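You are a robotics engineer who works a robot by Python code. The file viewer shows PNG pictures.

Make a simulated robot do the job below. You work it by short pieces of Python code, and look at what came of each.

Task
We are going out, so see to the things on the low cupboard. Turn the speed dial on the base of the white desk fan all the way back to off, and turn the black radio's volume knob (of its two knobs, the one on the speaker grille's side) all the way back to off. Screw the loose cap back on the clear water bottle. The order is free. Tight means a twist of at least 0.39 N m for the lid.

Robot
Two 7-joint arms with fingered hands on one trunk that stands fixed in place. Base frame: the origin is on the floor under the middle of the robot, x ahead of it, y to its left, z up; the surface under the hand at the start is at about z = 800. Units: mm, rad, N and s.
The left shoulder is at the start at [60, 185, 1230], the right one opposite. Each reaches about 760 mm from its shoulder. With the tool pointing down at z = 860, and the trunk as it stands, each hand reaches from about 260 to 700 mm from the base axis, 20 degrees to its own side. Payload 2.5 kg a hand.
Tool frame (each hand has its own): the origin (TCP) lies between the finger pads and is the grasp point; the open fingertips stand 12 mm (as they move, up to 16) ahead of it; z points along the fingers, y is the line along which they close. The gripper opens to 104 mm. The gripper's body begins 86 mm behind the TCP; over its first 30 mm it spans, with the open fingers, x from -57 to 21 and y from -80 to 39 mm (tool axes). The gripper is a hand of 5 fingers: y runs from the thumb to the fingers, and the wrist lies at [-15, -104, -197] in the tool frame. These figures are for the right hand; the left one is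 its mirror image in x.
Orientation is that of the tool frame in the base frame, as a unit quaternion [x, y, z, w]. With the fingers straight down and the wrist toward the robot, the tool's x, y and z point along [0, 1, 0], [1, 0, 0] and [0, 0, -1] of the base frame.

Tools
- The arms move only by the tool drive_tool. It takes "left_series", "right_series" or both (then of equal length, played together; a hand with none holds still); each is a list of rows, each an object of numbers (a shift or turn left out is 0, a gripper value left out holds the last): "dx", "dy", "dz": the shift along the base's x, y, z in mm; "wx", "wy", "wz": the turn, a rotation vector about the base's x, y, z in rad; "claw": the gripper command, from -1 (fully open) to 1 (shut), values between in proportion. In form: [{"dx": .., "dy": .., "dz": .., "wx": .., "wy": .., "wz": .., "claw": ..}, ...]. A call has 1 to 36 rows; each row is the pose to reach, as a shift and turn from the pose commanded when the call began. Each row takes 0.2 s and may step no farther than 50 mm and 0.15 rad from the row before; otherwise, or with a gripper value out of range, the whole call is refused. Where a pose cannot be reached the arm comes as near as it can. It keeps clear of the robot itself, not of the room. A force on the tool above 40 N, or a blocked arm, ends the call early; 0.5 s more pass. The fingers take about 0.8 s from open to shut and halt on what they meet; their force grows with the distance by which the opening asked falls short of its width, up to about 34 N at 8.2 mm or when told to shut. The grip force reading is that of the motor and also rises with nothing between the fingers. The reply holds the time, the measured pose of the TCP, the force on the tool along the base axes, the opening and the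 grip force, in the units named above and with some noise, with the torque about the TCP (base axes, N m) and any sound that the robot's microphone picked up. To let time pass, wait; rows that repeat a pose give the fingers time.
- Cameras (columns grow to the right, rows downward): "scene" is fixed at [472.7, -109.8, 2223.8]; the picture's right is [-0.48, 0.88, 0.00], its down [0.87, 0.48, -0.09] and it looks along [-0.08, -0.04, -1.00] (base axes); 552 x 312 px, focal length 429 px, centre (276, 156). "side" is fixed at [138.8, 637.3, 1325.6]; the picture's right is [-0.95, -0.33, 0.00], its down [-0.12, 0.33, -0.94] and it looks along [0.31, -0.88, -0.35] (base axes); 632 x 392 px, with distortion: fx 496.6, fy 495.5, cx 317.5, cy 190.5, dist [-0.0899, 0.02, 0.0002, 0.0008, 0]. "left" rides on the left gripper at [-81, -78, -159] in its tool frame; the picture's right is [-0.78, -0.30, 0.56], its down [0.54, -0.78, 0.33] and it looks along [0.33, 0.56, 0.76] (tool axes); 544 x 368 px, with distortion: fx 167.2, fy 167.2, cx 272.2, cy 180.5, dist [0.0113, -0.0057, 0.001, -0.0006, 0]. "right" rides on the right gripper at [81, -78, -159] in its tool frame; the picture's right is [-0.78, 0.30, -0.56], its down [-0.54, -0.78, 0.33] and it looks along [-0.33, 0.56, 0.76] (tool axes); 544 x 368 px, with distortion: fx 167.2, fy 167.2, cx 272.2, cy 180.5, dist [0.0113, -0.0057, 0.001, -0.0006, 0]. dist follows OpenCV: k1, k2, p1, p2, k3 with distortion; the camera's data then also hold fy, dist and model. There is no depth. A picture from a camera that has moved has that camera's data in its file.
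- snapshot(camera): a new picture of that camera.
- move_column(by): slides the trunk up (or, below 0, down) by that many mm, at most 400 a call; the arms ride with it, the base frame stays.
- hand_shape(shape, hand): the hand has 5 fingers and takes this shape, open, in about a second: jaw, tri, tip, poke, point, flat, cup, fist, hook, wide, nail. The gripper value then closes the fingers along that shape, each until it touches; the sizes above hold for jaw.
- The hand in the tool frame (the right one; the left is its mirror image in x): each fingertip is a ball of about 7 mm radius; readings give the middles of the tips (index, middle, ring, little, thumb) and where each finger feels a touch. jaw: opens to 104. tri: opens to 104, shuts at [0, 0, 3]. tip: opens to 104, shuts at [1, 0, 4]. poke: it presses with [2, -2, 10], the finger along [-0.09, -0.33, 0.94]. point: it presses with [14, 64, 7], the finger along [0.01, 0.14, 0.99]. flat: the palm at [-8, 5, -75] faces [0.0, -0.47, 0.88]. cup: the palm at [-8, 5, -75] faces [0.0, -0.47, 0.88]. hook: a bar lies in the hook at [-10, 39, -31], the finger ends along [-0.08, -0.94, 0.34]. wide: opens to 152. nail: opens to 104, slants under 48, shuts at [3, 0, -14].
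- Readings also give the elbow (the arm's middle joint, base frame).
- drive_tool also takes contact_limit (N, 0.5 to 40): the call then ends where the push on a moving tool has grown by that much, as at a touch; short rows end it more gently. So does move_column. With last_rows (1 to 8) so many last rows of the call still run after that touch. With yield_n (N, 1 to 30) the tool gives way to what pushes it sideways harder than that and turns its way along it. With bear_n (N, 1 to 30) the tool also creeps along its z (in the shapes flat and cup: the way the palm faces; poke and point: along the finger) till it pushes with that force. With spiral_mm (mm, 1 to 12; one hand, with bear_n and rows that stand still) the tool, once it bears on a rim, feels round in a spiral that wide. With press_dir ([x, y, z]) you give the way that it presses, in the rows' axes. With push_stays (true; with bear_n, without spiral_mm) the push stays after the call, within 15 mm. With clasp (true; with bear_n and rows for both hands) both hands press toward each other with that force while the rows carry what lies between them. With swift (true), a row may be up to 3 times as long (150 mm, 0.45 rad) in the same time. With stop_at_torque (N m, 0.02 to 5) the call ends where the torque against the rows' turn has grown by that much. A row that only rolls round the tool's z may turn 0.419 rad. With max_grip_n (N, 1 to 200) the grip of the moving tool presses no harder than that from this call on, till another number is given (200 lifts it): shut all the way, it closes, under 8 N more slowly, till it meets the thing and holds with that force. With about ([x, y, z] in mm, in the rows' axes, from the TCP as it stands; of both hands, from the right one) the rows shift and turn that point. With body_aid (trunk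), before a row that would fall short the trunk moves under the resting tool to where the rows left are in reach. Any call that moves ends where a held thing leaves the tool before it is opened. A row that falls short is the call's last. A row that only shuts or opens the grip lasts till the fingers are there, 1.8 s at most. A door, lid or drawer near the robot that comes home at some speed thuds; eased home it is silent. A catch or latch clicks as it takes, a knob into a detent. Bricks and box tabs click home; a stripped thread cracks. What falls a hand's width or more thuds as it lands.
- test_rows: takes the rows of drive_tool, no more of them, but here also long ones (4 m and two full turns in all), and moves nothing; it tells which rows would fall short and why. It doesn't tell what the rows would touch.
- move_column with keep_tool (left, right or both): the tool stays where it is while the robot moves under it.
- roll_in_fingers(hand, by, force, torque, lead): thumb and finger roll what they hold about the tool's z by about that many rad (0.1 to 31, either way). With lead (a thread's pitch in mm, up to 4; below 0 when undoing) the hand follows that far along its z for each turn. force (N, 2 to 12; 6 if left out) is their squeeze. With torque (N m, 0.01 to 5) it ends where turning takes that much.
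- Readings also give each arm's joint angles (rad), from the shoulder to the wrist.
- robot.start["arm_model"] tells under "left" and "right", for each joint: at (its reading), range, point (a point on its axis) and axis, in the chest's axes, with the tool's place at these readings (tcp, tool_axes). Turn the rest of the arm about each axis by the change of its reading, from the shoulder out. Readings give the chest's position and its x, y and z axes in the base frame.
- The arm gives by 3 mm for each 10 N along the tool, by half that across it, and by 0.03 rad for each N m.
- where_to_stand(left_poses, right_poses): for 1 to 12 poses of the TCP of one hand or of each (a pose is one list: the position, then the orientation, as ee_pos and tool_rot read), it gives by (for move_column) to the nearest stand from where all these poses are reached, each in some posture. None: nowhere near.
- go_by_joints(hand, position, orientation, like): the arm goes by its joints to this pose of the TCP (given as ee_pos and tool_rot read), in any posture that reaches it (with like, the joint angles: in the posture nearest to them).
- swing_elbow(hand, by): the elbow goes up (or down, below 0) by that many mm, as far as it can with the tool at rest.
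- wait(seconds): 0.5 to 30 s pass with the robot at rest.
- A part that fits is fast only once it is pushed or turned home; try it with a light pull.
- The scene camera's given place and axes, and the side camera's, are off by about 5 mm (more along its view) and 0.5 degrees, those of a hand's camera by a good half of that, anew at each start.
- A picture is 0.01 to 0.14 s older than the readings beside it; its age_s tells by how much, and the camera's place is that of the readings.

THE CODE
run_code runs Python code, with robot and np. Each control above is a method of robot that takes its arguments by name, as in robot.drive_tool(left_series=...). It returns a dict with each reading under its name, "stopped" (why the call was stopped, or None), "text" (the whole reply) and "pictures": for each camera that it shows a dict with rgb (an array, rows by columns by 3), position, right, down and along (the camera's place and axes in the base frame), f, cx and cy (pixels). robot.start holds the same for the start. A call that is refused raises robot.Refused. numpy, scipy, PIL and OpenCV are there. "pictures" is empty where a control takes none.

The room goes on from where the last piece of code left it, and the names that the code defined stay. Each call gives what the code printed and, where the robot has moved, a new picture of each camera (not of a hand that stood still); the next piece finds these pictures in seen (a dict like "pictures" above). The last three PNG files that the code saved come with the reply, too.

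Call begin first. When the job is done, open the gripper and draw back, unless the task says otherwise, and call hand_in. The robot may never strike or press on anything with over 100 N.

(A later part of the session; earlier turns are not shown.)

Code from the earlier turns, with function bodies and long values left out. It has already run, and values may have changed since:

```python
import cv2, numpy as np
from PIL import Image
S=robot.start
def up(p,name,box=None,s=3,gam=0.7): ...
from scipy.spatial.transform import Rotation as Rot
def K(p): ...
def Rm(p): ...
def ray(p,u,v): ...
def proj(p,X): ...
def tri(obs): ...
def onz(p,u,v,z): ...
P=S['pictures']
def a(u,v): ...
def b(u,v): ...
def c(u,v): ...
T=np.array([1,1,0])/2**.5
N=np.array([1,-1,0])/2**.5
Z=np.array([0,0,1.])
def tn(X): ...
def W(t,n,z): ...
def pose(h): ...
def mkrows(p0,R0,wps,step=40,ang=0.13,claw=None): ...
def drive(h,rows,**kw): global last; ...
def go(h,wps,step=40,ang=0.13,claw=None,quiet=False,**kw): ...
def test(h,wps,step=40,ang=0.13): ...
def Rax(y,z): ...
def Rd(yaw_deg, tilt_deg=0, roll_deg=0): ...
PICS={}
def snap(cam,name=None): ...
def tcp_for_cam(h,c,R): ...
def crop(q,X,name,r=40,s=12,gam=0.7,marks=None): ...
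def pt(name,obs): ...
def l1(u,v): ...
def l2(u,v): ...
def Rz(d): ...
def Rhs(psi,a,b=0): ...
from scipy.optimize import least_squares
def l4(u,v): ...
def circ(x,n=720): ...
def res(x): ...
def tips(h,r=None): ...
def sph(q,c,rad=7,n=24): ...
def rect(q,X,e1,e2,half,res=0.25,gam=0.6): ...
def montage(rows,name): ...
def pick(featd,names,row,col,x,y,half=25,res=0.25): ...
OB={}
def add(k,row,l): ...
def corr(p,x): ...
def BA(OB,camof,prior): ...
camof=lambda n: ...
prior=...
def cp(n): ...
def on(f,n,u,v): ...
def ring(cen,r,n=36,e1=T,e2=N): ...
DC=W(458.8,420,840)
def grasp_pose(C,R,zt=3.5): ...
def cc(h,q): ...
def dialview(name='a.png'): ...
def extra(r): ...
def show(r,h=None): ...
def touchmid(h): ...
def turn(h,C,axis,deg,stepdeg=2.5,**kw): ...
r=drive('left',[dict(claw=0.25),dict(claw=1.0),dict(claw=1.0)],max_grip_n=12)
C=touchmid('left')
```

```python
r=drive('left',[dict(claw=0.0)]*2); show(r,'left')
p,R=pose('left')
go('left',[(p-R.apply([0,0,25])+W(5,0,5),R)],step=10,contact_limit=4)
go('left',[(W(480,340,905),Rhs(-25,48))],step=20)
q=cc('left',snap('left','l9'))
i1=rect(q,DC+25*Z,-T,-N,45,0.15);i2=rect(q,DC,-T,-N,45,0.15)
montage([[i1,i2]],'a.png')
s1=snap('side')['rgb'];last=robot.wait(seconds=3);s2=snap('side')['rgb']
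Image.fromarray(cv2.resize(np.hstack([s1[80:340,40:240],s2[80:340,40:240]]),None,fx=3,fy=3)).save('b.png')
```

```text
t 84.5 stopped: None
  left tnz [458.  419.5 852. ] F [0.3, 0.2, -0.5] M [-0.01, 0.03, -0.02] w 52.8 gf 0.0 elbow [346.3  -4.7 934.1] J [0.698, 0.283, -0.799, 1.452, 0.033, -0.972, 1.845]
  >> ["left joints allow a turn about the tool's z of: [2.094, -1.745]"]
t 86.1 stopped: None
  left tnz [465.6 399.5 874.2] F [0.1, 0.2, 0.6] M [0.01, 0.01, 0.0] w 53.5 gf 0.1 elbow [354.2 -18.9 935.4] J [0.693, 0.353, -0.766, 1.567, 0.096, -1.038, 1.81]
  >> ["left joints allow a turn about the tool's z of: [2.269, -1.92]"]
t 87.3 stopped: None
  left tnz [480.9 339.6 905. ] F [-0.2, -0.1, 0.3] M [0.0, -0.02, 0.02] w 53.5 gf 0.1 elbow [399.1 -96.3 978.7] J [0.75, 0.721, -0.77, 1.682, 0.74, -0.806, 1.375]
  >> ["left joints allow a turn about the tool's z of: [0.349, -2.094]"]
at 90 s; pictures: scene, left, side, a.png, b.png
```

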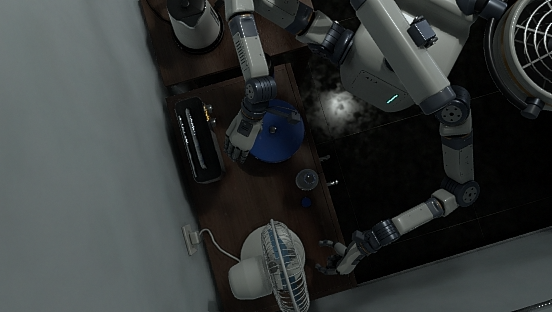

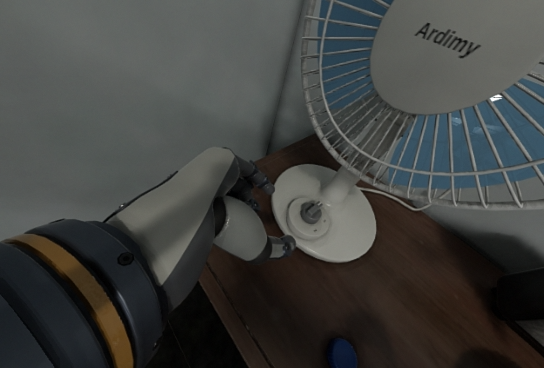

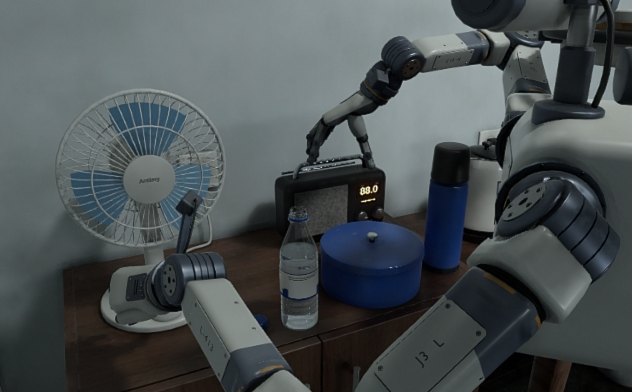

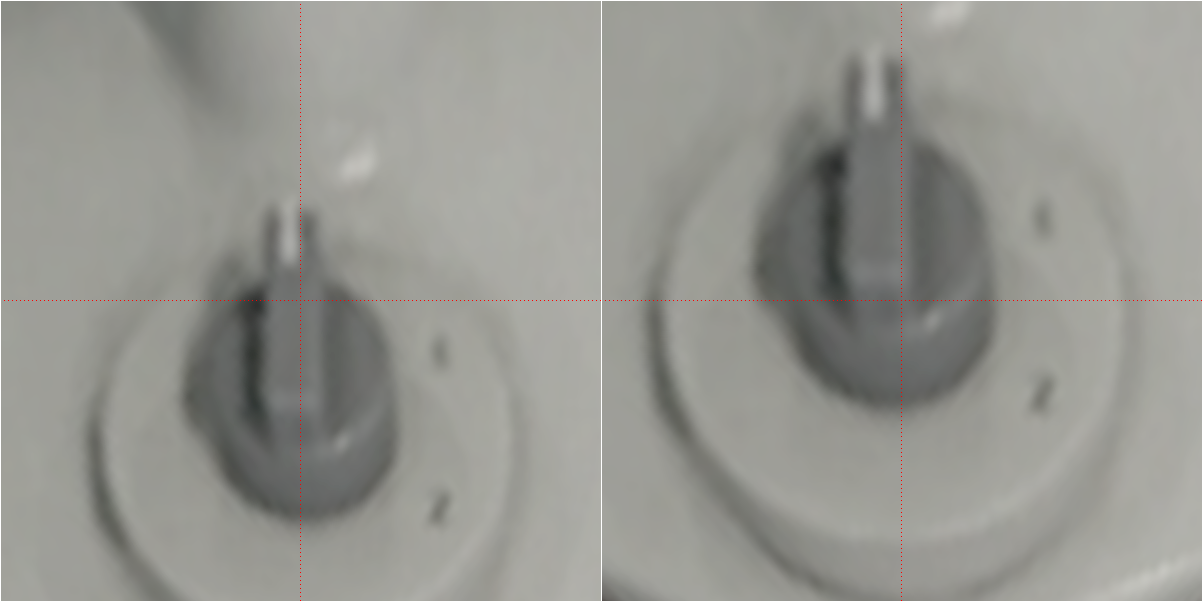

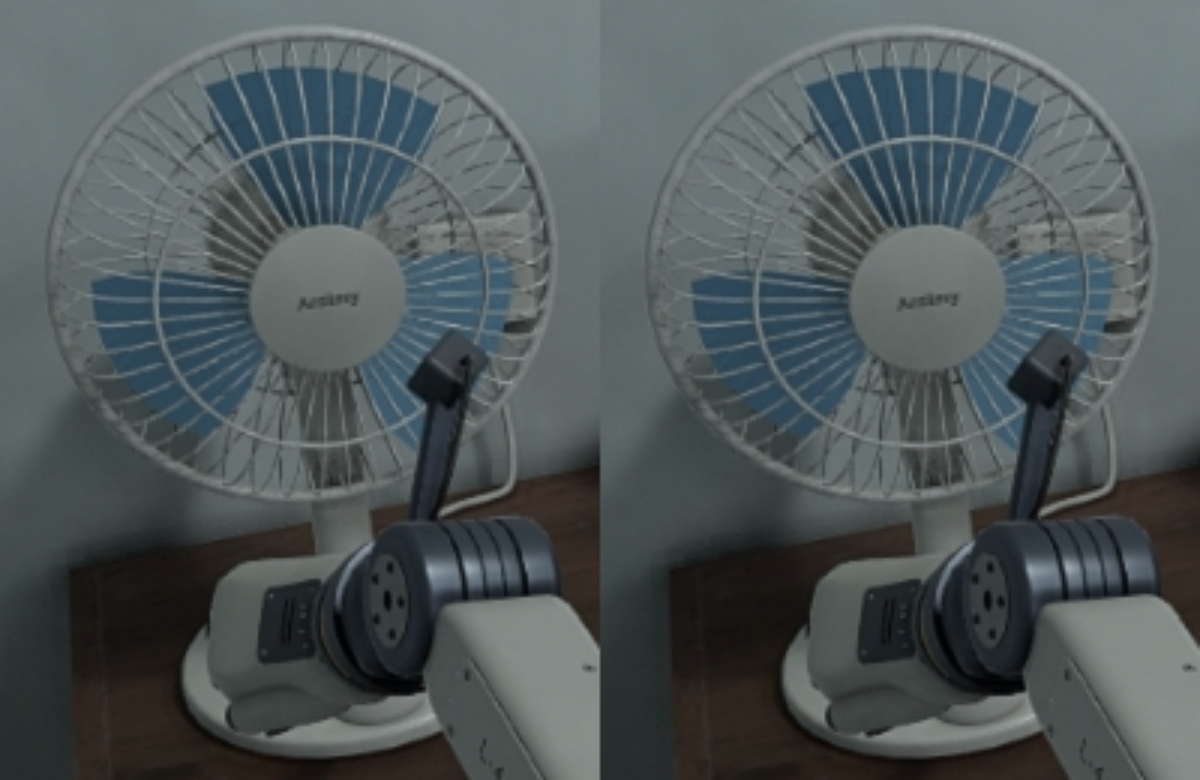

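```python
go('left',[(W(470,260,960),Rhs(-30,40))],step=25)
r=robot.move_column(by=100); last=r; show(r); print(r['chest position'])
go('left',[(W(430,260,1000),Rd(-45))],step=25)
snap('left','l10')
go('left',[(W(400,300,1080),Rd(-55))],step=25)
snap('left','l11')
B0=W(248,313,960)
crop(cc('left',PICS['l10']),B0,'a.png',90,6,0.6)
crop(cc('left',PICS['l11']),B0,'b.png',90,6,0.6);
```

```text
t 91.6 stopped: None
  left tnz [466.8 262.7 959.5] F [0.5, 0.2, -0.1] M [0.0, 0.02, -0.02] w 53.5 gf 0.0 elbow [ 417.5 -158.6 1025.7] J [0.799, 1.004, -0.696, 1.965, 0.997, -1.004, 1.278]
  >> ["left joints allow a turn about the tool's z of: [0.524, -2.618]"]
t 93.3 stopped: None
  left tnz [ 468.7  262.6 1059.5] F [-0.7, -0.9, 0.1] M [0.01, 0.02, 0.01] w 53.5 gf 0.2 elbow [ 417.1 -159.2 1129.6] J [0.798, 1.007, -0.702, 1.962, 0.997, -0.993, 1.276]
  right tnz [ 102.5  444.7 1132.7] F [-0.1, -1.0, 0.3] M [0.0, 0.03, 0.0] w 103.6 gf 0.0 elbow [-241.3  364.4 1342.1] J [-0.054, 1.998, 0.332, 2.292, -1.585, 1.051, -2.199]
[-0.2, -0.3, 1226.0]
t 95.8 stopped: None
  left tnz [ 429.9  259.5 1000.7] F [-0.5, 0.1, 0.6] M [-0.02, 0.01, 0.0] w 53.5 gf 0.2 elbow [ 426.5  -95.4 1140.6] J [1.038, 0.82, -0.955, 1.763, 1.253, -1.189, 0.003]
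  >> ["left joints allow a turn about the tool's z of: [1.745, -3.316]"]
t 97.1 stopped: None
  left tnz [ 401.7  300.4 1081. ] F [0.8, -0.4, -1.1] M [0.0, -0.01, -0.02] w 53.5 gf 0.1 elbow [ 434.2  -39.2 1167.4] J [1.257, 0.634, -0.929, 1.639, 1.382, -1.382, -0.087]
  >> ["left joints allow a turn about the tool's z of: [1.396, -2.967]"]
at 97 s; pictures: scene, right, left, side, a.png, b.png
```

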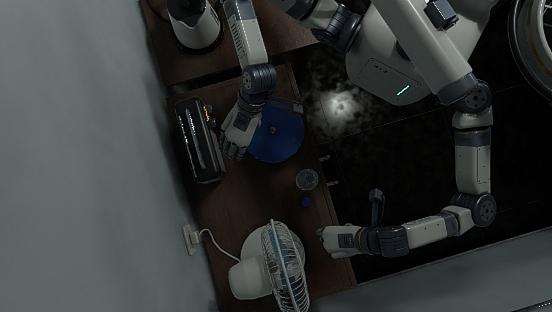

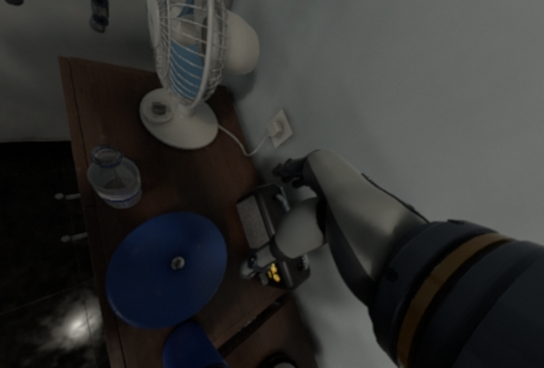

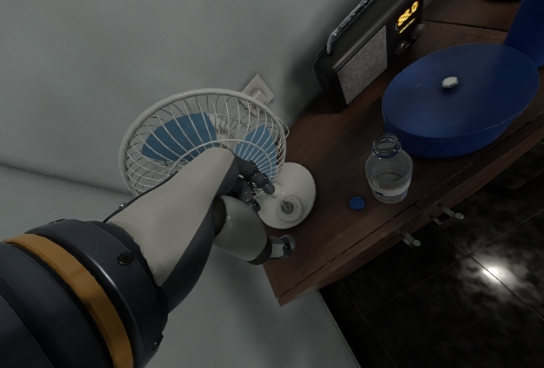

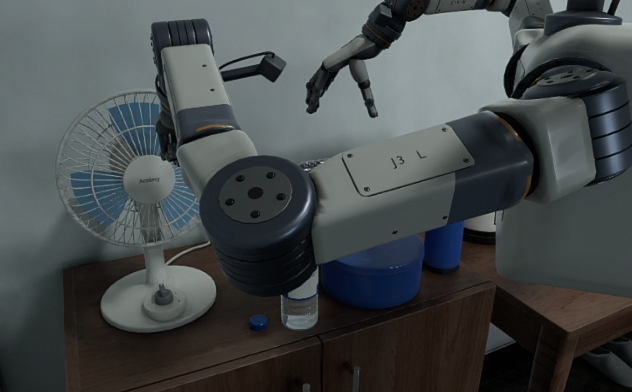

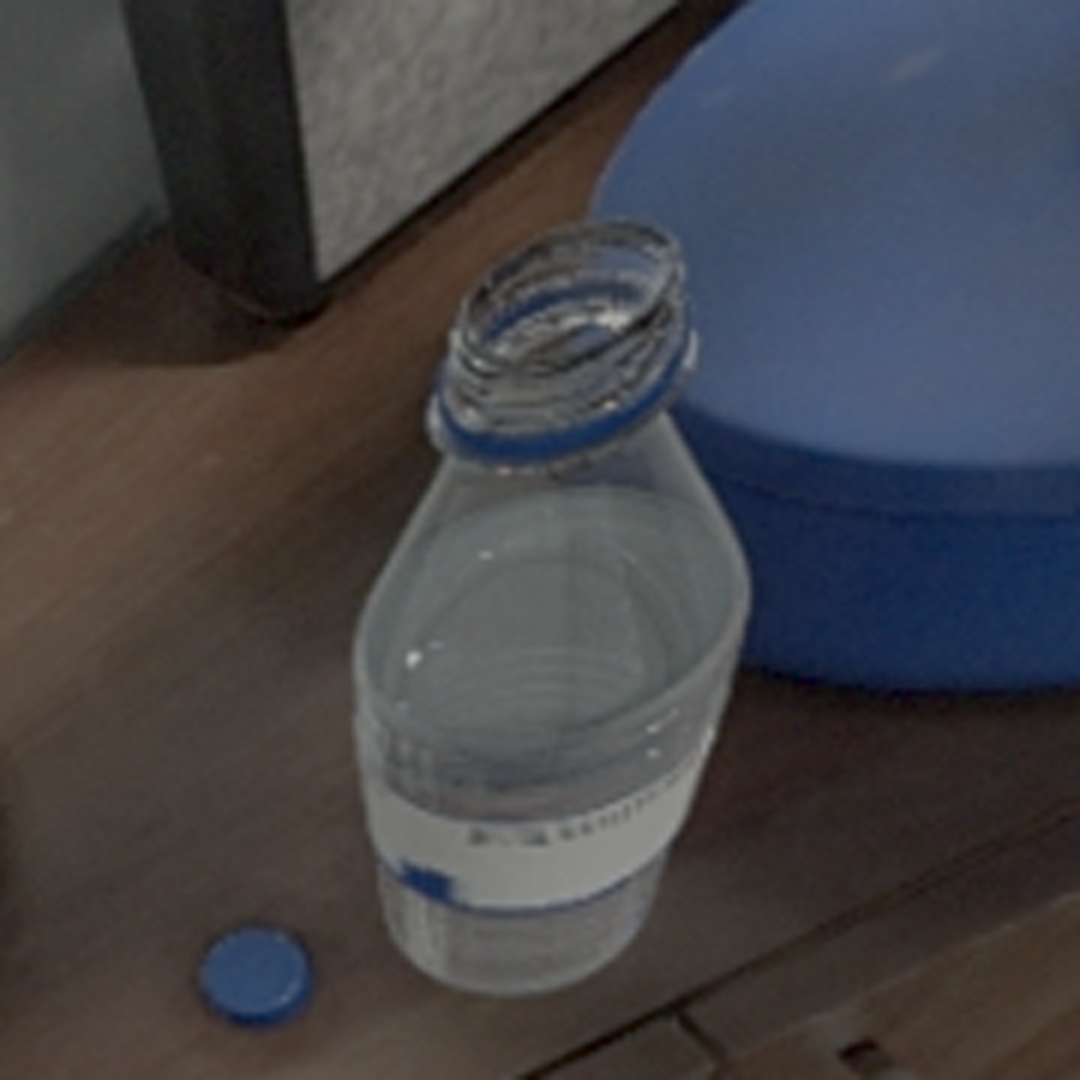

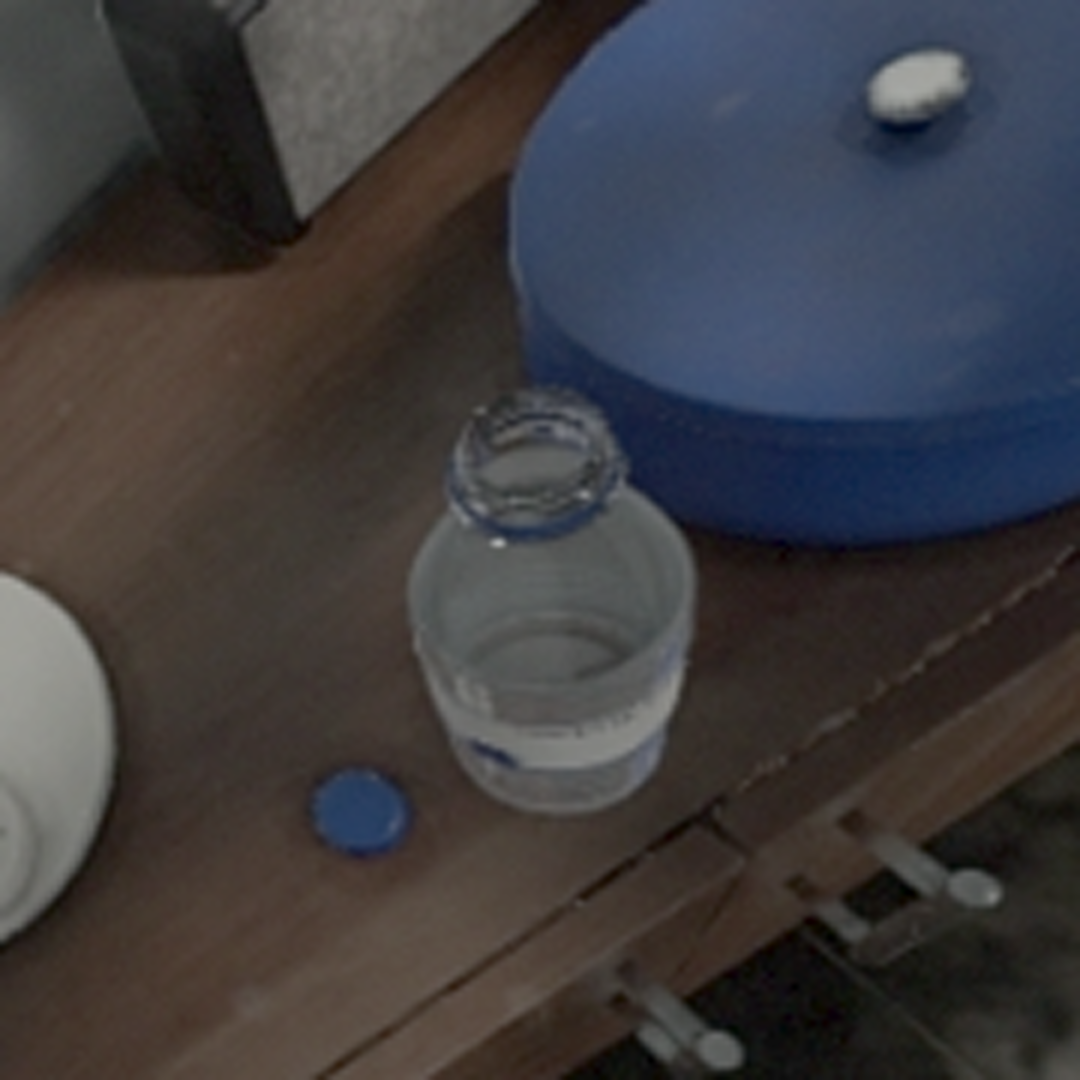

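```python
g10=crop(cc('left',PICS['l10']),B0,None,90,6);g11=crop(cc('left',PICS['l11']),B0,None,90,6)
def fitcirc(obs,x0,fix=None,nrm=Z):
    # horizontal circle through rays
    def res(x):
        o=[]
        for p,u,v in obs:
            X=onz(p,u,v,x[2]);o.append(np.linalg.norm(X[:2]-x[:2])-x[3])
        if fix: 
            for i,val in fix.items(): o.append(10*(x[i]-val))
        return o
    s=least_squares(res,x0);print(tn(s.x[:3]),'r',round(s.x[3],1),'res',s.fun);return s.x
def cl(f,n): return lambda u,v:(cp(n),)+f(u,v)[1:]
L1=cl(l1,'l1');Cs=cl(c,'s_left');L2=cl(l2,'l2')
print('neck top')
nt=fitcirc([g10(458,335),g10(490,270),g10(560,228),g10(630,218),g10(680,250),g10(655,315),g10(580,365),g10(500,376),g11(468,450),g11(540,390),g11(605,430),g11(590,485),g11(525,508),g11(480,490),L1(975,485),L1(1050,437),L1(1108,462),L1(1040,510)],np.r_[W(248,313,1010),14])
print('water')
wt=fitcirc([g10(357,665),g10(430,530),g10(600,487),g10(745,580),g10(660,705),g10(500,755),g11(410,595),g11(695,580),g11(545,692),L1(870,610),L1(1110,585),L1(980,675)],np.r_[W(248,313,940),32])
print('base')
bs=fitcirc([g10(388,925),g10(440,980),g10(510,995),g10(590,975),g10(640,925),g11(470,770),g11(560,812),g11(645,770),L1(860,740),L1(930,773),L1(985,755),L2(1005,610),L2(1060,675),L2(1160,697),L2(1240,675)],np.r_[W(248,313,803),32])
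print('pot')
po=fitcirc([g11(512,220),g11(580,55),g11(545,315),g11(700,395),g11(900,418),g11(1070,388),g10(592,210),g10(690,45),g10(750,422),g10(1000,465),Cs(973,740),Cs(1030,625),Cs(1200,562),Cs(1040,880),Cs(1200,980)],np.r_[W(70,371,890),100])
pk=pt('potknob',[g11(920,82),(cc('left',PICS['l10']),*proj(cc('left',PICS['l10']),W(70,371,911))[0])])
print('cap',pt('cap',[g11(361,808),g10(258,970)]))
up(PICS['l10'],'a.png',(300,0,544,200),5)
up(PICS['l11'],'b.png',(300,0,544,200),5)
```

```text
neck top
[ 252.2  309.5 1017.4] r 12.8 res [-0.9 -0.3  0.4  0.3 -0.   0.2  0.9  0.6 -1.1  0.5 -1.1  0.6  1.1 -0.1
  0.8  0.5  0.  -2.3]
water
[251.3 310.9 944.1] r 30.6 res [-1.3  0.9 -0.5 -0.1 -0.4  0.4 -0.2 -0.2 -1.   1.2  0.2  1. ]
base
[248.1 314.4 801.1] r 30.6 res [ 0.1 -0.2  0.3  0.9  1.5  0.4  0.5 -0.8 -0.8  0.4 -0.9  0.  -0.4  0.2
 -1.4]
pot
[ 70.5 370.1 891.2] r 99.3 res [-0.3  0.9  1.3 -0.4  1.3 -0.  -1.1  0.6 -1.4  1.2 -0.9  0.2 -0.8  1.1
 -1.7]
potknob [ 86.4 360.7 925. ] [0.4 0.4]
cap [317.2 329.1 816. ] [0.6 0.6]
cap [457.   -8.4 816. ]
at 97 s; pictures: a.png, b.png
```

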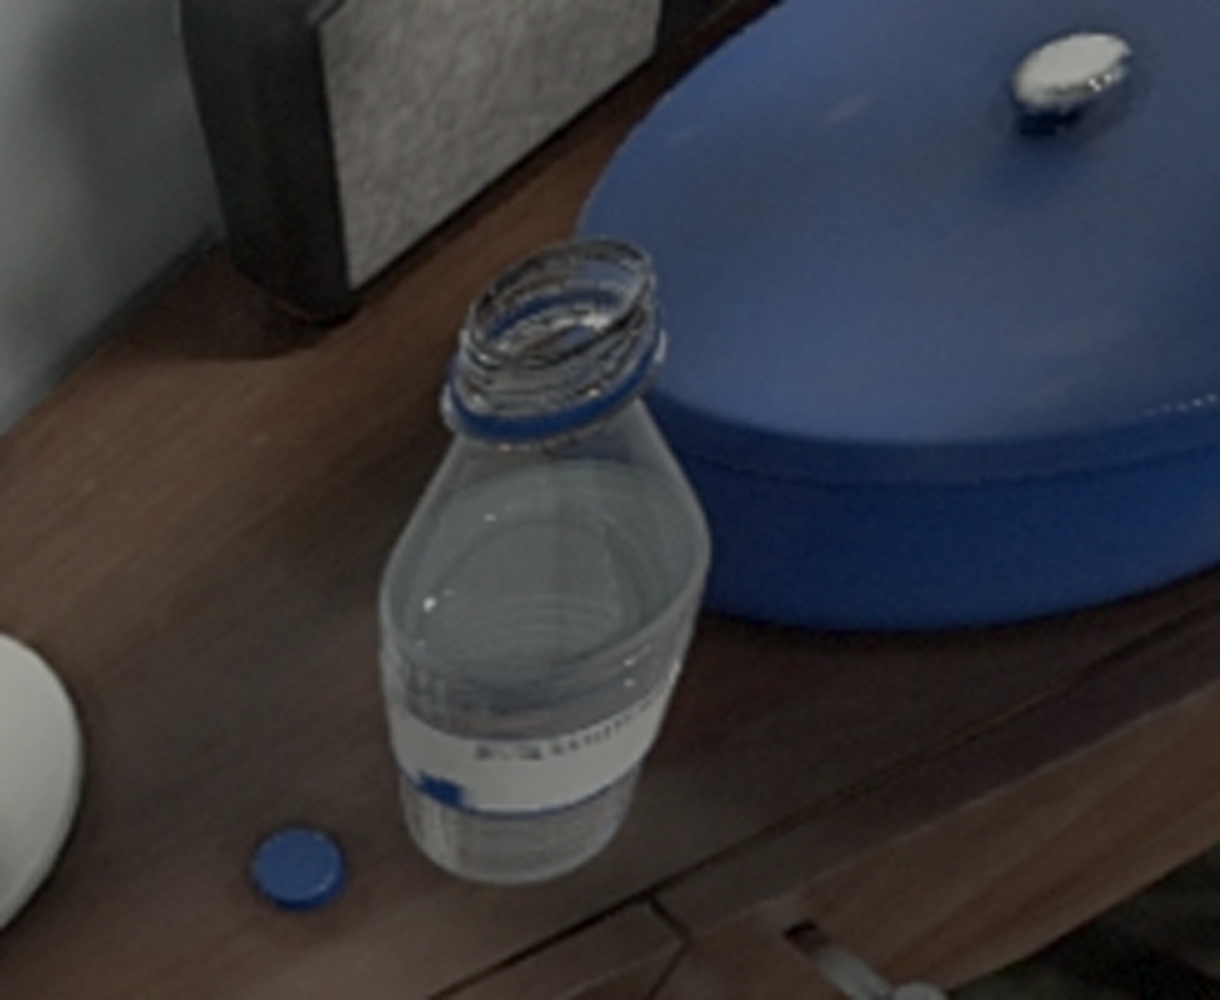

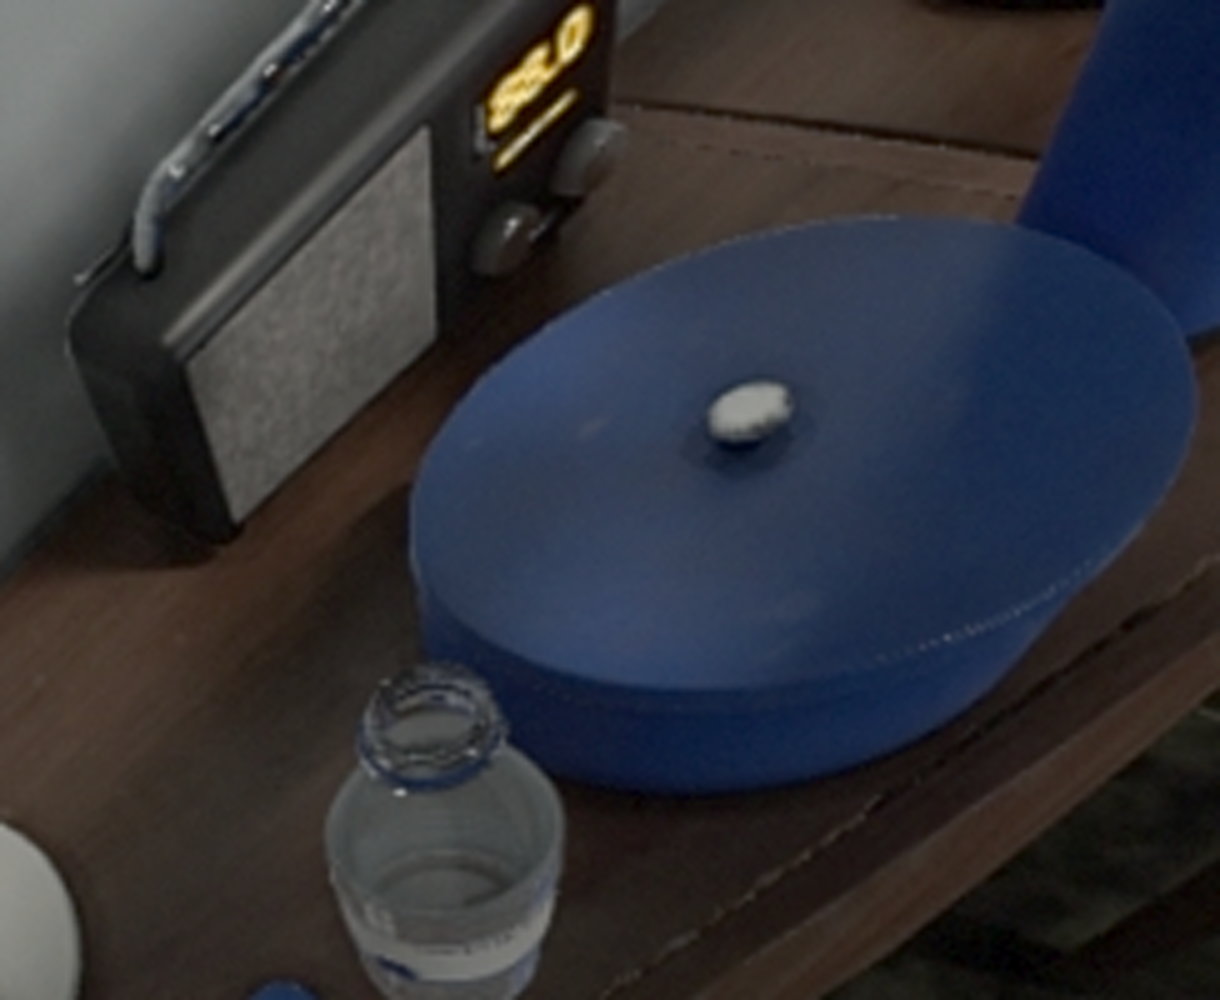

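```python
def Rhold(phi,tau,b=0):
    ph=np.radians(phi);t=np.radians(tau);h=np.array([np.cos(ph),np.sin(ph),0])
    return Rax(np.array([np.sin(ph),-np.cos(ph),0]),h*np.cos(t)-Z*np.sin(t))
BT=W(250,312,0)
def pl(p,R): return [float(x) for x in list(p)+list(R.as_quat())]
for phi in (30,45,60,75,90):
    for tau in (20,35,50):
        R=Rhold(phi,tau);p=BT+Z*918
        r1=robot.where_to_stand(right_poses=[pl(p,R),pl(p-R.apply([0,0,60]),R)])
        print(phi,tau,r1['text'],'wrist',(p+R.apply([-15,-104,-197])))
for yaw in (-90,-60,-30,0):
    print(yaw,robot.where_to_stand(left_poses=[pl(BT+Z*1015,Rd(yaw)),pl(W(318,330,808),Rd(-60))])['text'])
```

```text
30 20 by: -400.0 wrist [180.6 -48.9 971.3]
30 35 by: 100.0 wrist [ 198.2  -38.8 1018.7]
30 50 by: 0.0 wrist [ 225.8  -22.8 1059.3]
45 20 by: 100.0 wrist [ 189.3 -104.8  971.3]
45 35 by: 0.0 wrist [ 203.7  -90.5 1018.7]
45 50 by: 0.0 wrist [ 226.2  -68.  1059.3]
60 20 by: 0.0 wrist [ 212.2 -156.6  971.3]
60 35 by: 0.0 wrist [ 222.3 -139.  1018.7]
60 50 by: 0.0 wrist [ 238.3 -111.5 1059.3]
75 20 by: 0.0 wrist [ 247.7 -200.7  971.3]
75 35 by: 0.0 wrist [ 252.9 -181.1 1018.7]
75 50 by: 0.0 wrist [ 261.2 -150.3 1059.3]
90 20 by: 0.0 wrist [ 293.4 -234.1  971.3]
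90 35 by: 0.0 wrist [ 293.4 -213.8 1018.7]
90 50 by: 0.0 wrist [ 293.4 -182.  1059.3]
-90 by: -100.0
-60 by: -100.0
-30 by: -100.0
0 by: -100.0
at 97 s; pictures: scene, side
```

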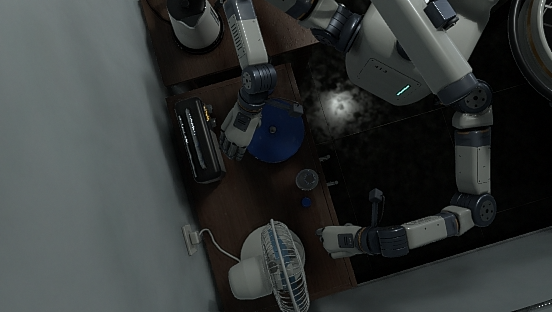

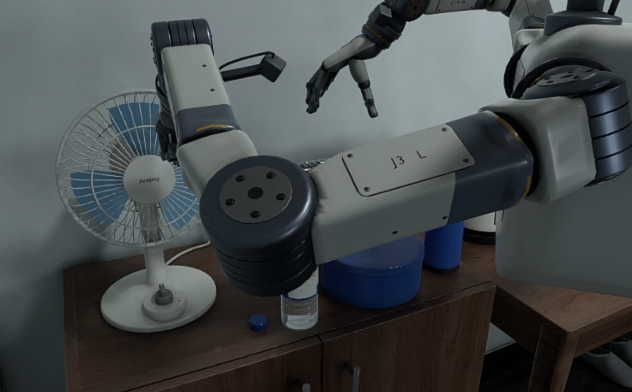

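```python
AM=S['arm_model']
def fk(h,q,chest=1226):
    m=AM[h];R=np.eye(3);t=np.zeros(3);pts=[]
    for i in range(7):
        P_=np.array(m['point'][i]);A=np.array(m['axis'][i]);A=A/np.linalg.norm(A)
        pts.append(R@P_+t)
        Ri=Rot.from_rotvec(A*(q[i]-m['at'][i])).as_matrix()
        t=R@(P_-Ri@P_)+t;R=R@Ri
    tcp=R@np.array(m['tcp'])+t;Rt=R@np.array(m['tool_axes']).T
    o=np.array([0,0,chest]);return tcp+o,Rot.from_matrix(Rt),np.array(pts)+o
x=fk('left',last['left_joint angles']);print(x[0],last['left_ee_pos'],x[2][3],last['left_elbow'])
def ik(h,p,R,q0,chest=1226,elz=None):
    rg=np.array(AM[h]['range'])
    def res(q):
        a_,b_,pts=fk(h,q,chest)
        o=list((a_-p)/100)+list((b_*R.inv()).as_rotvec()*2)
        if elz is not None: o.append((pts[3][2]-elz)/1000)
        return o+list(0.001*(q-q0))
    s=least_squares(res,np.clip(q0,rg[:,0]+.03,rg[:,1]-.03),bounds=(rg[:,0]+.02,rg[:,1]-.02))
    return s.x,np.linalg.norm(s.fun[:6]),fk(h,s.x,chest)[2]
up(P['side'],'a.png',(250,120,520,340),5,0.6)
up(P['scene'],'b.png',(150,50,340,220),7,0.6)
up(PICS['r1'],'c.png',(40,40,350,368),4,0.6)
```

```text
[ 494.9   70.9 1079.8] [496.5, 71.6, 1081.0] [ 279.7  332.  1167.3] [279.3, 334.8, 1167.4]
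at 97 s; pictures: a.png, b.png, c.png
```

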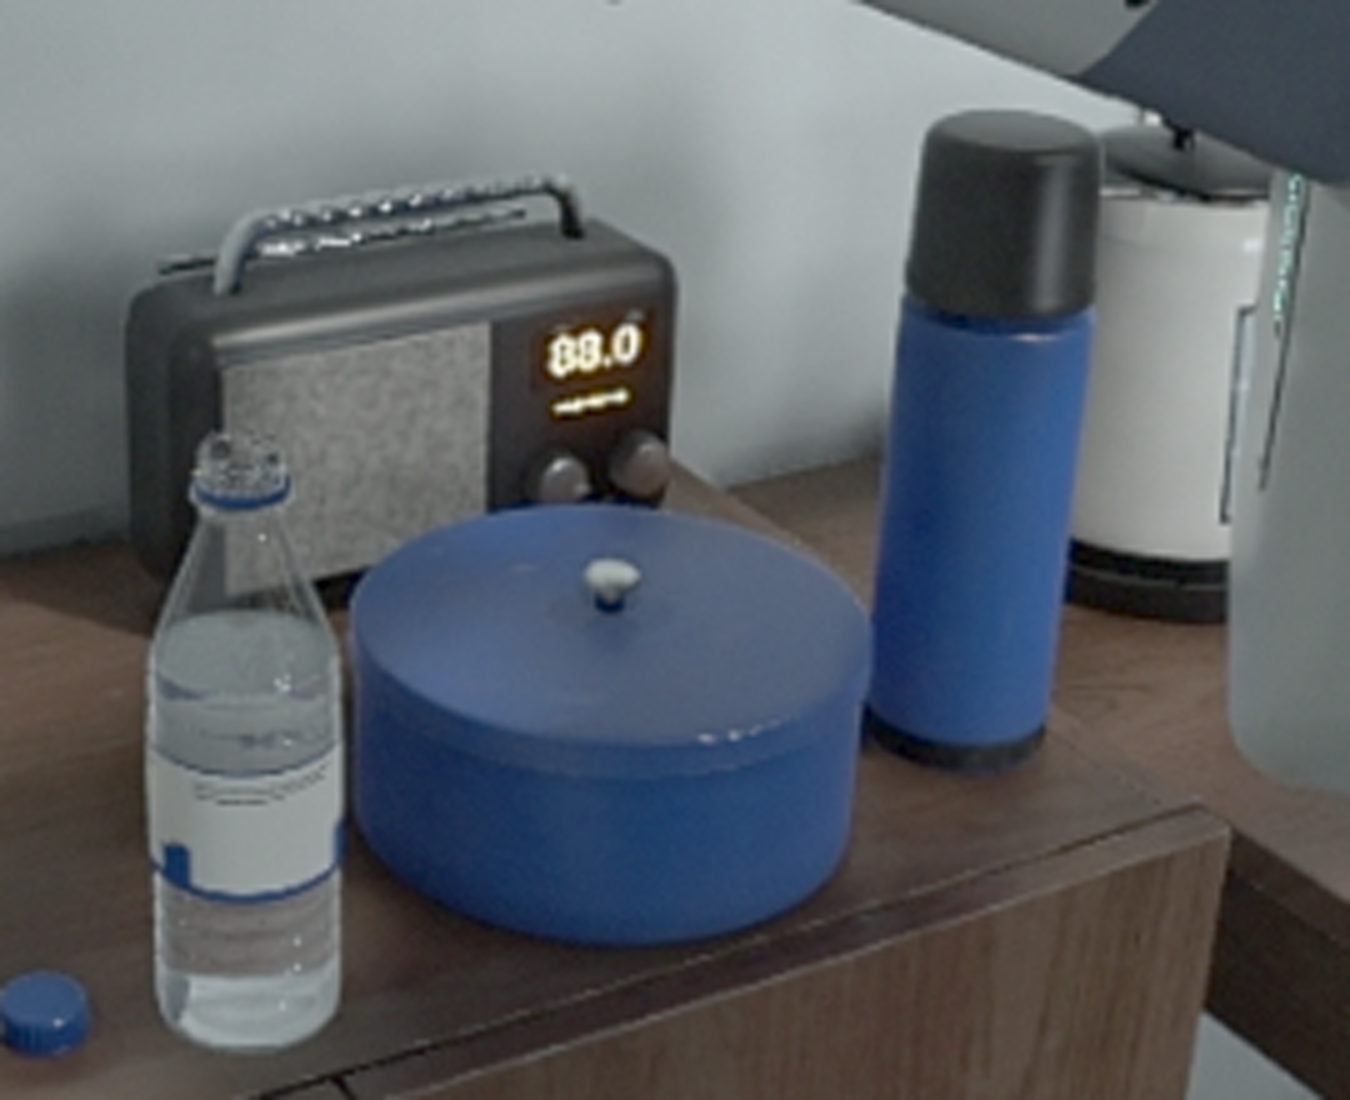

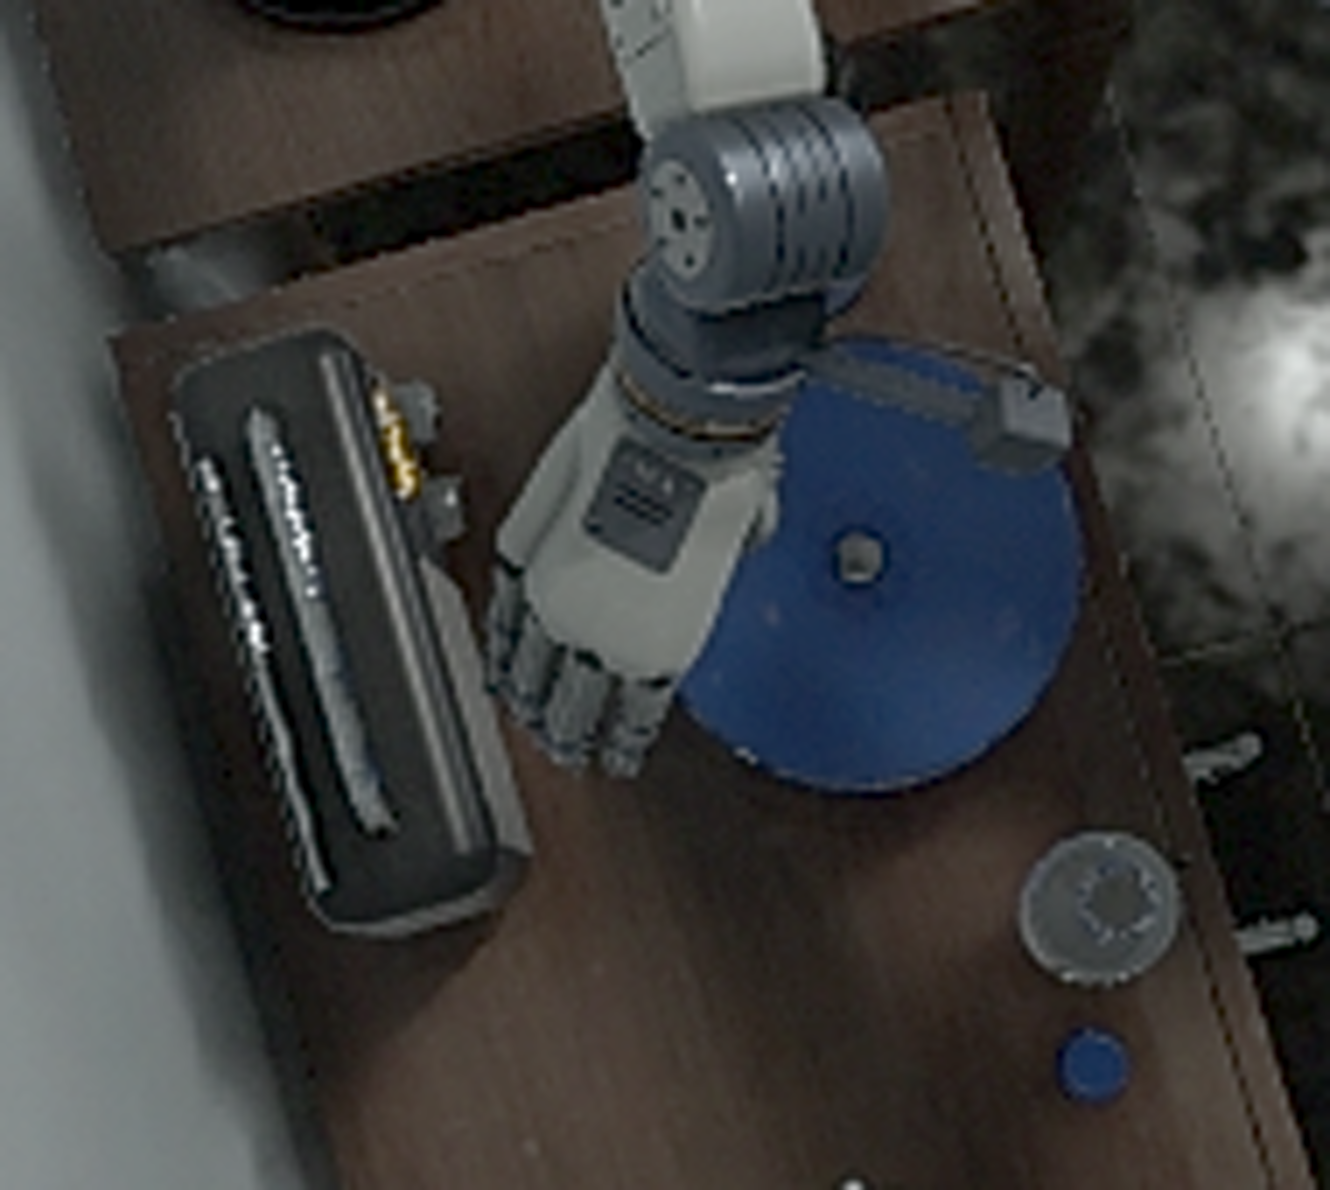

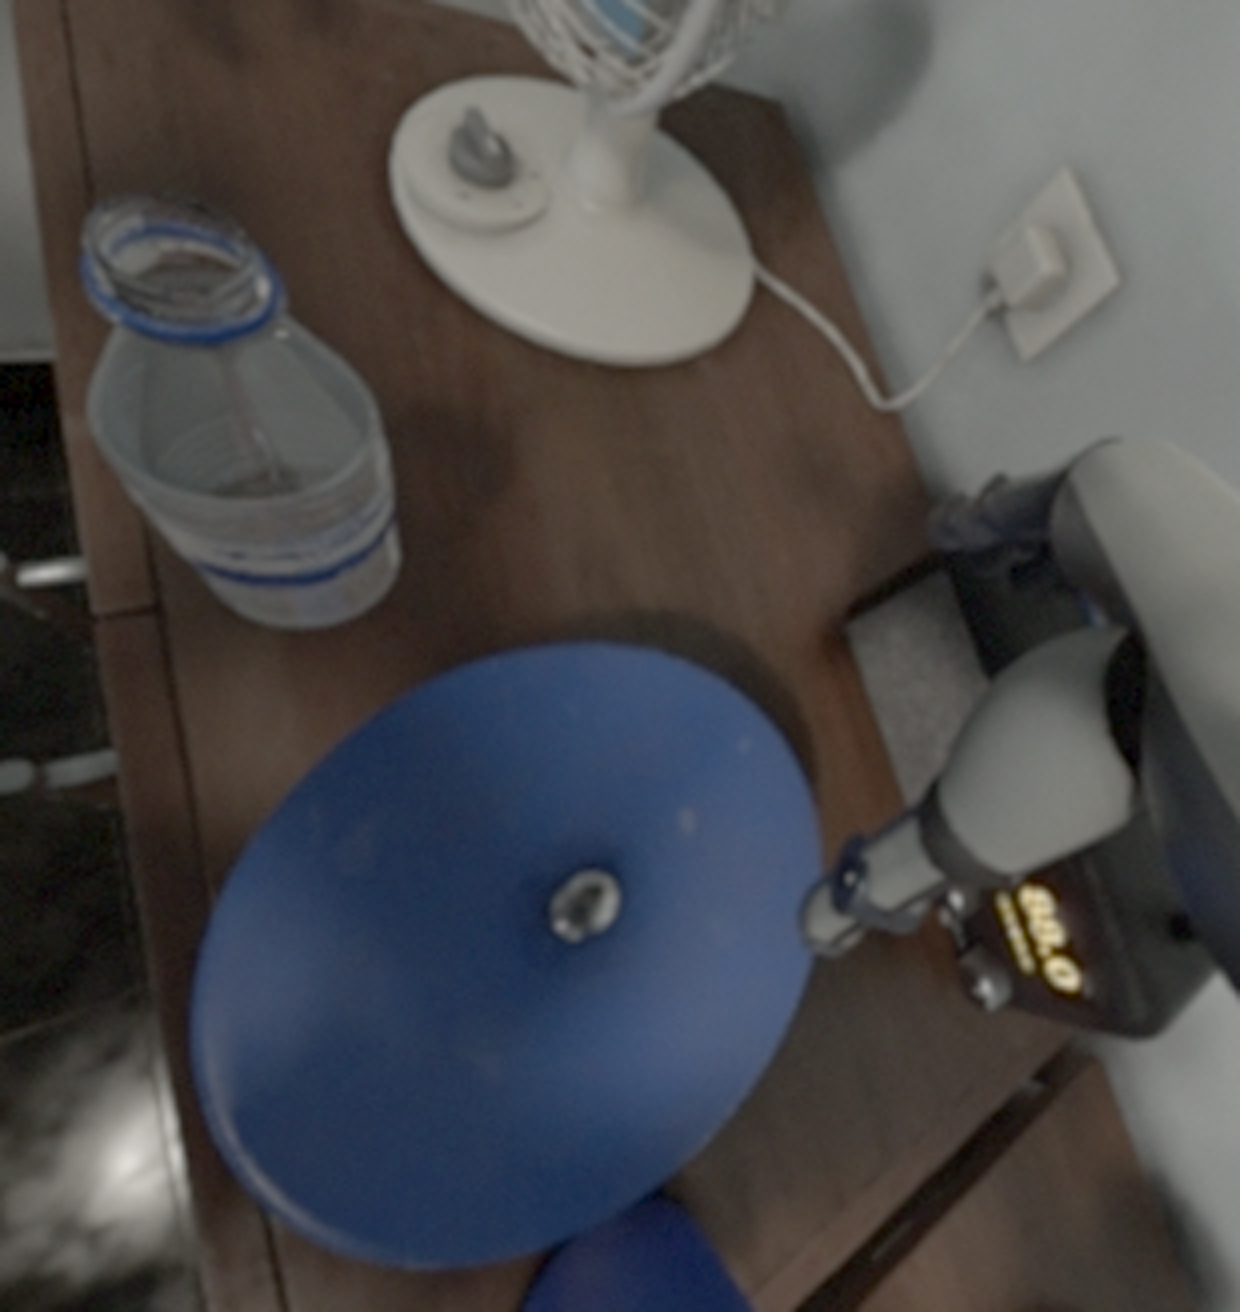

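```python
def px(n,x0,y0,s): return lambda u,v:(n,np.array([x0+(u+.5)/s-.5,y0+(v+.5)/s-.5]))
sA=px('s_side',30,70,3);sB=px('s_side',250,120,5);cA=px('s_scene',140,0,4);cB=px('s_scene',150,50,7)
R1=px('r1',40,40,4);R0=px('s_right',40,0,4);A10=px('l10',300,0,5);A11=px('l11',300,0,5);A0=px('s_left',240,20,4);A1=px('l1',200,0,4)
OB2={k:list(v) for k,v in OB.items()}
def ad(k,*l): OB2.setdefault(k,[]).extend(l)
ad('pk',sB(612,572),cB(859,557),R1(586,903),R0(552,1053),A10(1073,65),A11(751,408))
ad('gTL',sB(224,366),R1(947,573),R0(861,779),A10(323,28),A11(188,362),A0(1128,327),A1(1116,58))
ad('gTR',sB(490,322),A11(428,127))
ad('gBL',sB(226,598),cB(530,853),R1(848,626),R0(787,817),A10(351,288),A11(235,522),A0(1022,455),A1(1052,266))
ad('gBR',A10(656,50),A11(437,337))
ad('cap',sB(44,992),cB(1093,1066),A10(298,866),('l11',np.array(g11(361,808)[1:])))
ad('seam',sB(335,1081),cB(1170,866),R1(156,607),R0(213,820),A10(649,900),('l11',np.array(g11(706,815)[1:])))
ad('FR',sB(1230,828),cB(984,92))
ad('FL',cA(866,1143),R0(71,219))
ad('hub',sA(358,328))
ad('1',sA(436,673),R1(512,203));ad('2',sA(446,692),R1(464,196))
ad('vol',sB(563,484),cB(458,503),A11(510,243))
ad('tune',sB(648,463),cB(433,408),A11(600,158))
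CC,EE,XX=BA(OB2,camof,prior)
SD=cp('s_side');SC=cp('s_scene')
sBc=lambda u,v:(SD,*sB(u,v)[1])
fl_=fitcirc([sBc(868,735),sBc(900,760),sBc(960,770),sBc(1020,760),sBc(1044,738)],np.r_[W(-99,373,800),33],fix={2:800})
for z in (1040,1060,1080): print(z,proj(SD,np.r_[fl_[:2],z]),sB(1012,132)[1])
```

```text
rms 0.7606362720786628 max 5.118713416279012
left [-1.4  0.6  5.5 -0.4 -4.5 -0.5] +- [0.9 0.6 1.1 1.6 2.2 2.8]
right [ 3.   0.9 -0.1 -2.2 -0.6 -6. ] +- [1.9 1.8 1.5 3.5 3.2 3.3]
scene [-0.6  0.1 -4.9  7.8 -0.1 -0.5] +- [4.6 4.6 4.8 3.6 3.7 3.3]
side [ 3.4 -1.   9.   7.5 -6.9  2. ] +- [3.3 3.2 2.7 3.8 3.8 3.3]
1 [435.9 432.2 839.5] +- [1.2 0.9 1.4]
2 [436.2 406.7 838.5] +- [1.1 0.8 1.4]
hub [ 459.   401.9 1067. ] +- [1.1 0.8 1. ]
cap [319.1 329.  815.5] +- [1.  1.  1.8]
FL [625.8 247.  799.5] +- [1.3 1.6 2.2]
seam [238.8 263.6 799.4] +- [1.1 1.  1.6]
pk [ 69.6 370.6 904.5] +- [1.3 1.5 1.6]
gTL [148.3 556.4 935.8] +- [1.4 1.7 1.6]
gTR [ 22.5 550.5 938.5] +- [1.7 4.3 2.7]
gBL [150.1 553.9 829.7] +- [1.5 1.7 2. ]
gBR [ 26.  546.2 836.3] +- [1.6 7.1 5.4]
FR [-146.7  246.1  799.6] +- [2.1 2.7 2.7]
vol [-11.8 540.6 856.5] +- [1.8 2.5 2.3]
tune [-57.8 539.2 859. ] +- [1.8 2.6 2.3]
[-99.1 362.  800. ] r 38.7 res [-1.   1.7 -0.5 -1.   0.7  0. ]
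1040 [[451.1 156.3]] [452. 146.]
1060 [[452.1 146.4]] [452. 146.]
1080 [[453.1 136.4]] [452. 146.]
at 97 s; pictures: none, as the robot has not moved
```

```python
def dcyl(X,t,n,r,ztop):
    X=np.atleast_2d(X);c=W(t,n,0);dr=np.linalg.norm(X[:,:2]-c[:2],axis=1)-r;dz=X[:,2]-ztop
    return np.where((dr<0)&(dz<0),np.maximum(dr,dz),np.hypot(np.maximum(dr,0),np.maximum(dz,0)))
def dbox(X,lo,hi):
    X=np.atleast_2d(X);Y=np.c_[X@T,X@N,X[:,2]];d=np.maximum(np.array(lo)-Y,Y-np.array(hi))
    return np.where((d<0).all(1),d.max(1),np.linalg.norm(np.maximum(d,0),axis=1))
OBS={'flask':lambda X:dcyl(X,-99,362,39,1062),'pot':lambda X:np.minimum(dcyl(X,70,370,101,892),dcyl(X,70,370,12,910)),
 'bottle':lambda X:np.minimum(dcyl(X,250,312,32,955),dcyl(X,250,312,20,1018)),'radio':lambda X:np.minimum(dbox(X,(-90,552,800),(170,645,960)),dbox(X,(-60,590,800),(140,635,995))),
 'fan':lambda X:dbox(X,(322,400,925),(602,500,1205)),'top':lambda X:dbox(X,(-148,245,0),(627,680,800))}
def seg(a,b,n=12): return a+np.outer(np.linspace(0,1,n),b-a)
def armclear(h,q,chest):
    tcp,R,pts=fk(h,q,chest);sg=1 if h=='right' else -1
    parts={'upper':(seg(pts[1],pts[3]),58),'fore':(seg(pts[3],pts[5]),45),'wrist':(seg(pts[5],tcp+R.apply([-15*sg,-45,-120])),45),'cam':(seg(tcp+R.apply([81*sg,-78,-159]),tcp+R.apply([20*sg,-75,-160])),22)}
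    o={}
    for k,f in OBS.items():
        d={pn:f(X).min()-r for pn,(X,r) in parts.items()};pn=min(d,key=d.get)
        if d[pn]<80:o[k]=(pn,int(d[pn]))
    return o
np.set_printoptions(precision=2,suppress=True)
qr=np.array(last['right_joint angles'])
for phi,tau in ((45,35),(55,35),(65,35),(55,25)):
    R=Rhold(phi,tau);p=BT+Z*918
    q=qr.copy();p0,R0_=pose('right')
    for s_ in np.linspace(0,1,8)[1:]:
        q,e,pts=ik('right',p0+(p-p0)*s_,Rot.from_rotvec((R*R0_.inv()).as_rotvec()*s_)*R0_,q)
    print(phi,tau,'default',q,round(e,3),tn(pts[3]),armclear('right',q,1226))
    for ez in (1200,1150,1100,1050):
        q,e,pts=ik('right',p,R,q,elz=ez);print('   ',ez,q,round(e,3),tn(pts[3]),armclear('right',q,1226))
```

```text
45 35 default [-1.13  2.55  0.57  2.42 -2.84  1.09  0.24] 0.912 [ -37.28  426.03 1308.26] {'bottle': ('wrist', 55)}
    1200 [-1.13  2.55  0.57  2.42 -2.84  1.09  0.24] 0.912 [ -37.28  426.03 1308.26] {'bottle': ('wrist', 55)}
    1150 [-1.13  2.55  0.57  2.42 -2.84  1.09  0.24] 0.912 [ -37.28  426.03 1308.26] {'bottle': ('wrist', 55)}
    1100 [-1.13  2.55  0.57  2.42 -2.84  1.09  0.24] 0.912 [ -37.28  426.03 1308.26] {'bottle': ('wrist', 55)}
    1050 [-1.13  2.55  0.57  2.42 -2.84  1.09  0.24] 0.912 [ -37.28  426.04 1308.26] {'bottle': ('wrist', 56)}
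55 35 default [-1.13  2.55  0.58  2.38 -2.84  1.    0.12] 0.853 [ -37.11  425.94 1308.45] {'bottle': ('wrist', 46)}
    1200 [-1.13  2.55  0.58  2.38 -2.84  1.    0.12] 0.853 [ -37.11  425.94 1308.45] {'bottle': ('wrist', 46)}
    1150 [-1.13  2.55  0.58  2.38 -2.84  1.    0.12] 0.853 [ -37.11  425.94 1308.45] {'bottle': ('wrist', 46)}
    1100 [-1.13  2.55  0.58  2.38 -2.84  1.    0.12] 0.853 [ -37.11  425.94 1308.45] {'bottle': ('wrist', 46)}
    1050 [-1.13  2.55  0.58  2.38 -2.84  1.    0.12] 0.853 [ -37.11  425.94 1308.45] {'bottle': ('wrist', 46)}
65 35 default [-1.13  2.55  0.59  2.33 -2.84  0.88 -0.01] 0.834 [ -37.02  425.89 1308.55] {'bottle': ('wrist', 36)}
    1200 [-1.13  2.55  0.59  2.33 -2.84  0.88 -0.01] 0.834 [ -37.02  425.89 1308.55] {'bottle': ('wrist', 36)}
    1150 [-1.13  2.55  0.59  2.33 -2.84  0.88 -0.01] 0.834 [ -37.02  425.89 1308.55] {'bottle': ('wrist', 36)}
    1100 [-1.13  2.55  0.59  2.33 -2.84  0.88 -0.01] 0.834 [ -37.02  425.89 1308.55] {'bottle': ('wrist', 36)}
    1050 [-1.13  2.55  0.59  2.33 -2.84  0.88 -0.01] 0.834 [ -37.02  425.89 1308.55] {'bottle': ('wrist', 36)}
55 25 default [-1.13  2.55  0.6   2.39 -2.84  1.02  0.2 ] 1.072 [ -36.86  425.79 1308.74] {'bottle': ('wrist', 46)}
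    1200 [-1.13  2.55  0.6   2.39 -2.84  1.02  0.2 ] 1.072 [ -36.86  425.79 1308.74] {'bottle': ('wrist', 46)}
    1150 [-1.13  2.55  0.6   2.39 -2.84  1.02  0.2 ] 1.072 [ -36.86  425.79 1308.74] {'bottle': ('wrist', 46)}
    1100 [-1.13  2.55  0.6   2.39 -2.84  1.02  0.2 ] 1.072 [ -36.86  425.79 1308.74] {'bottle': ('wrist', 46)}
    1050 [-1.13  2.55  0.6   2.39 -2.84  1.02  0.2 ] 1.072 [ -36.86  425.79 1308.74] {'bottle': ('wrist', 46)}
at 97 s; pictures: none, as the robot has not moved
```

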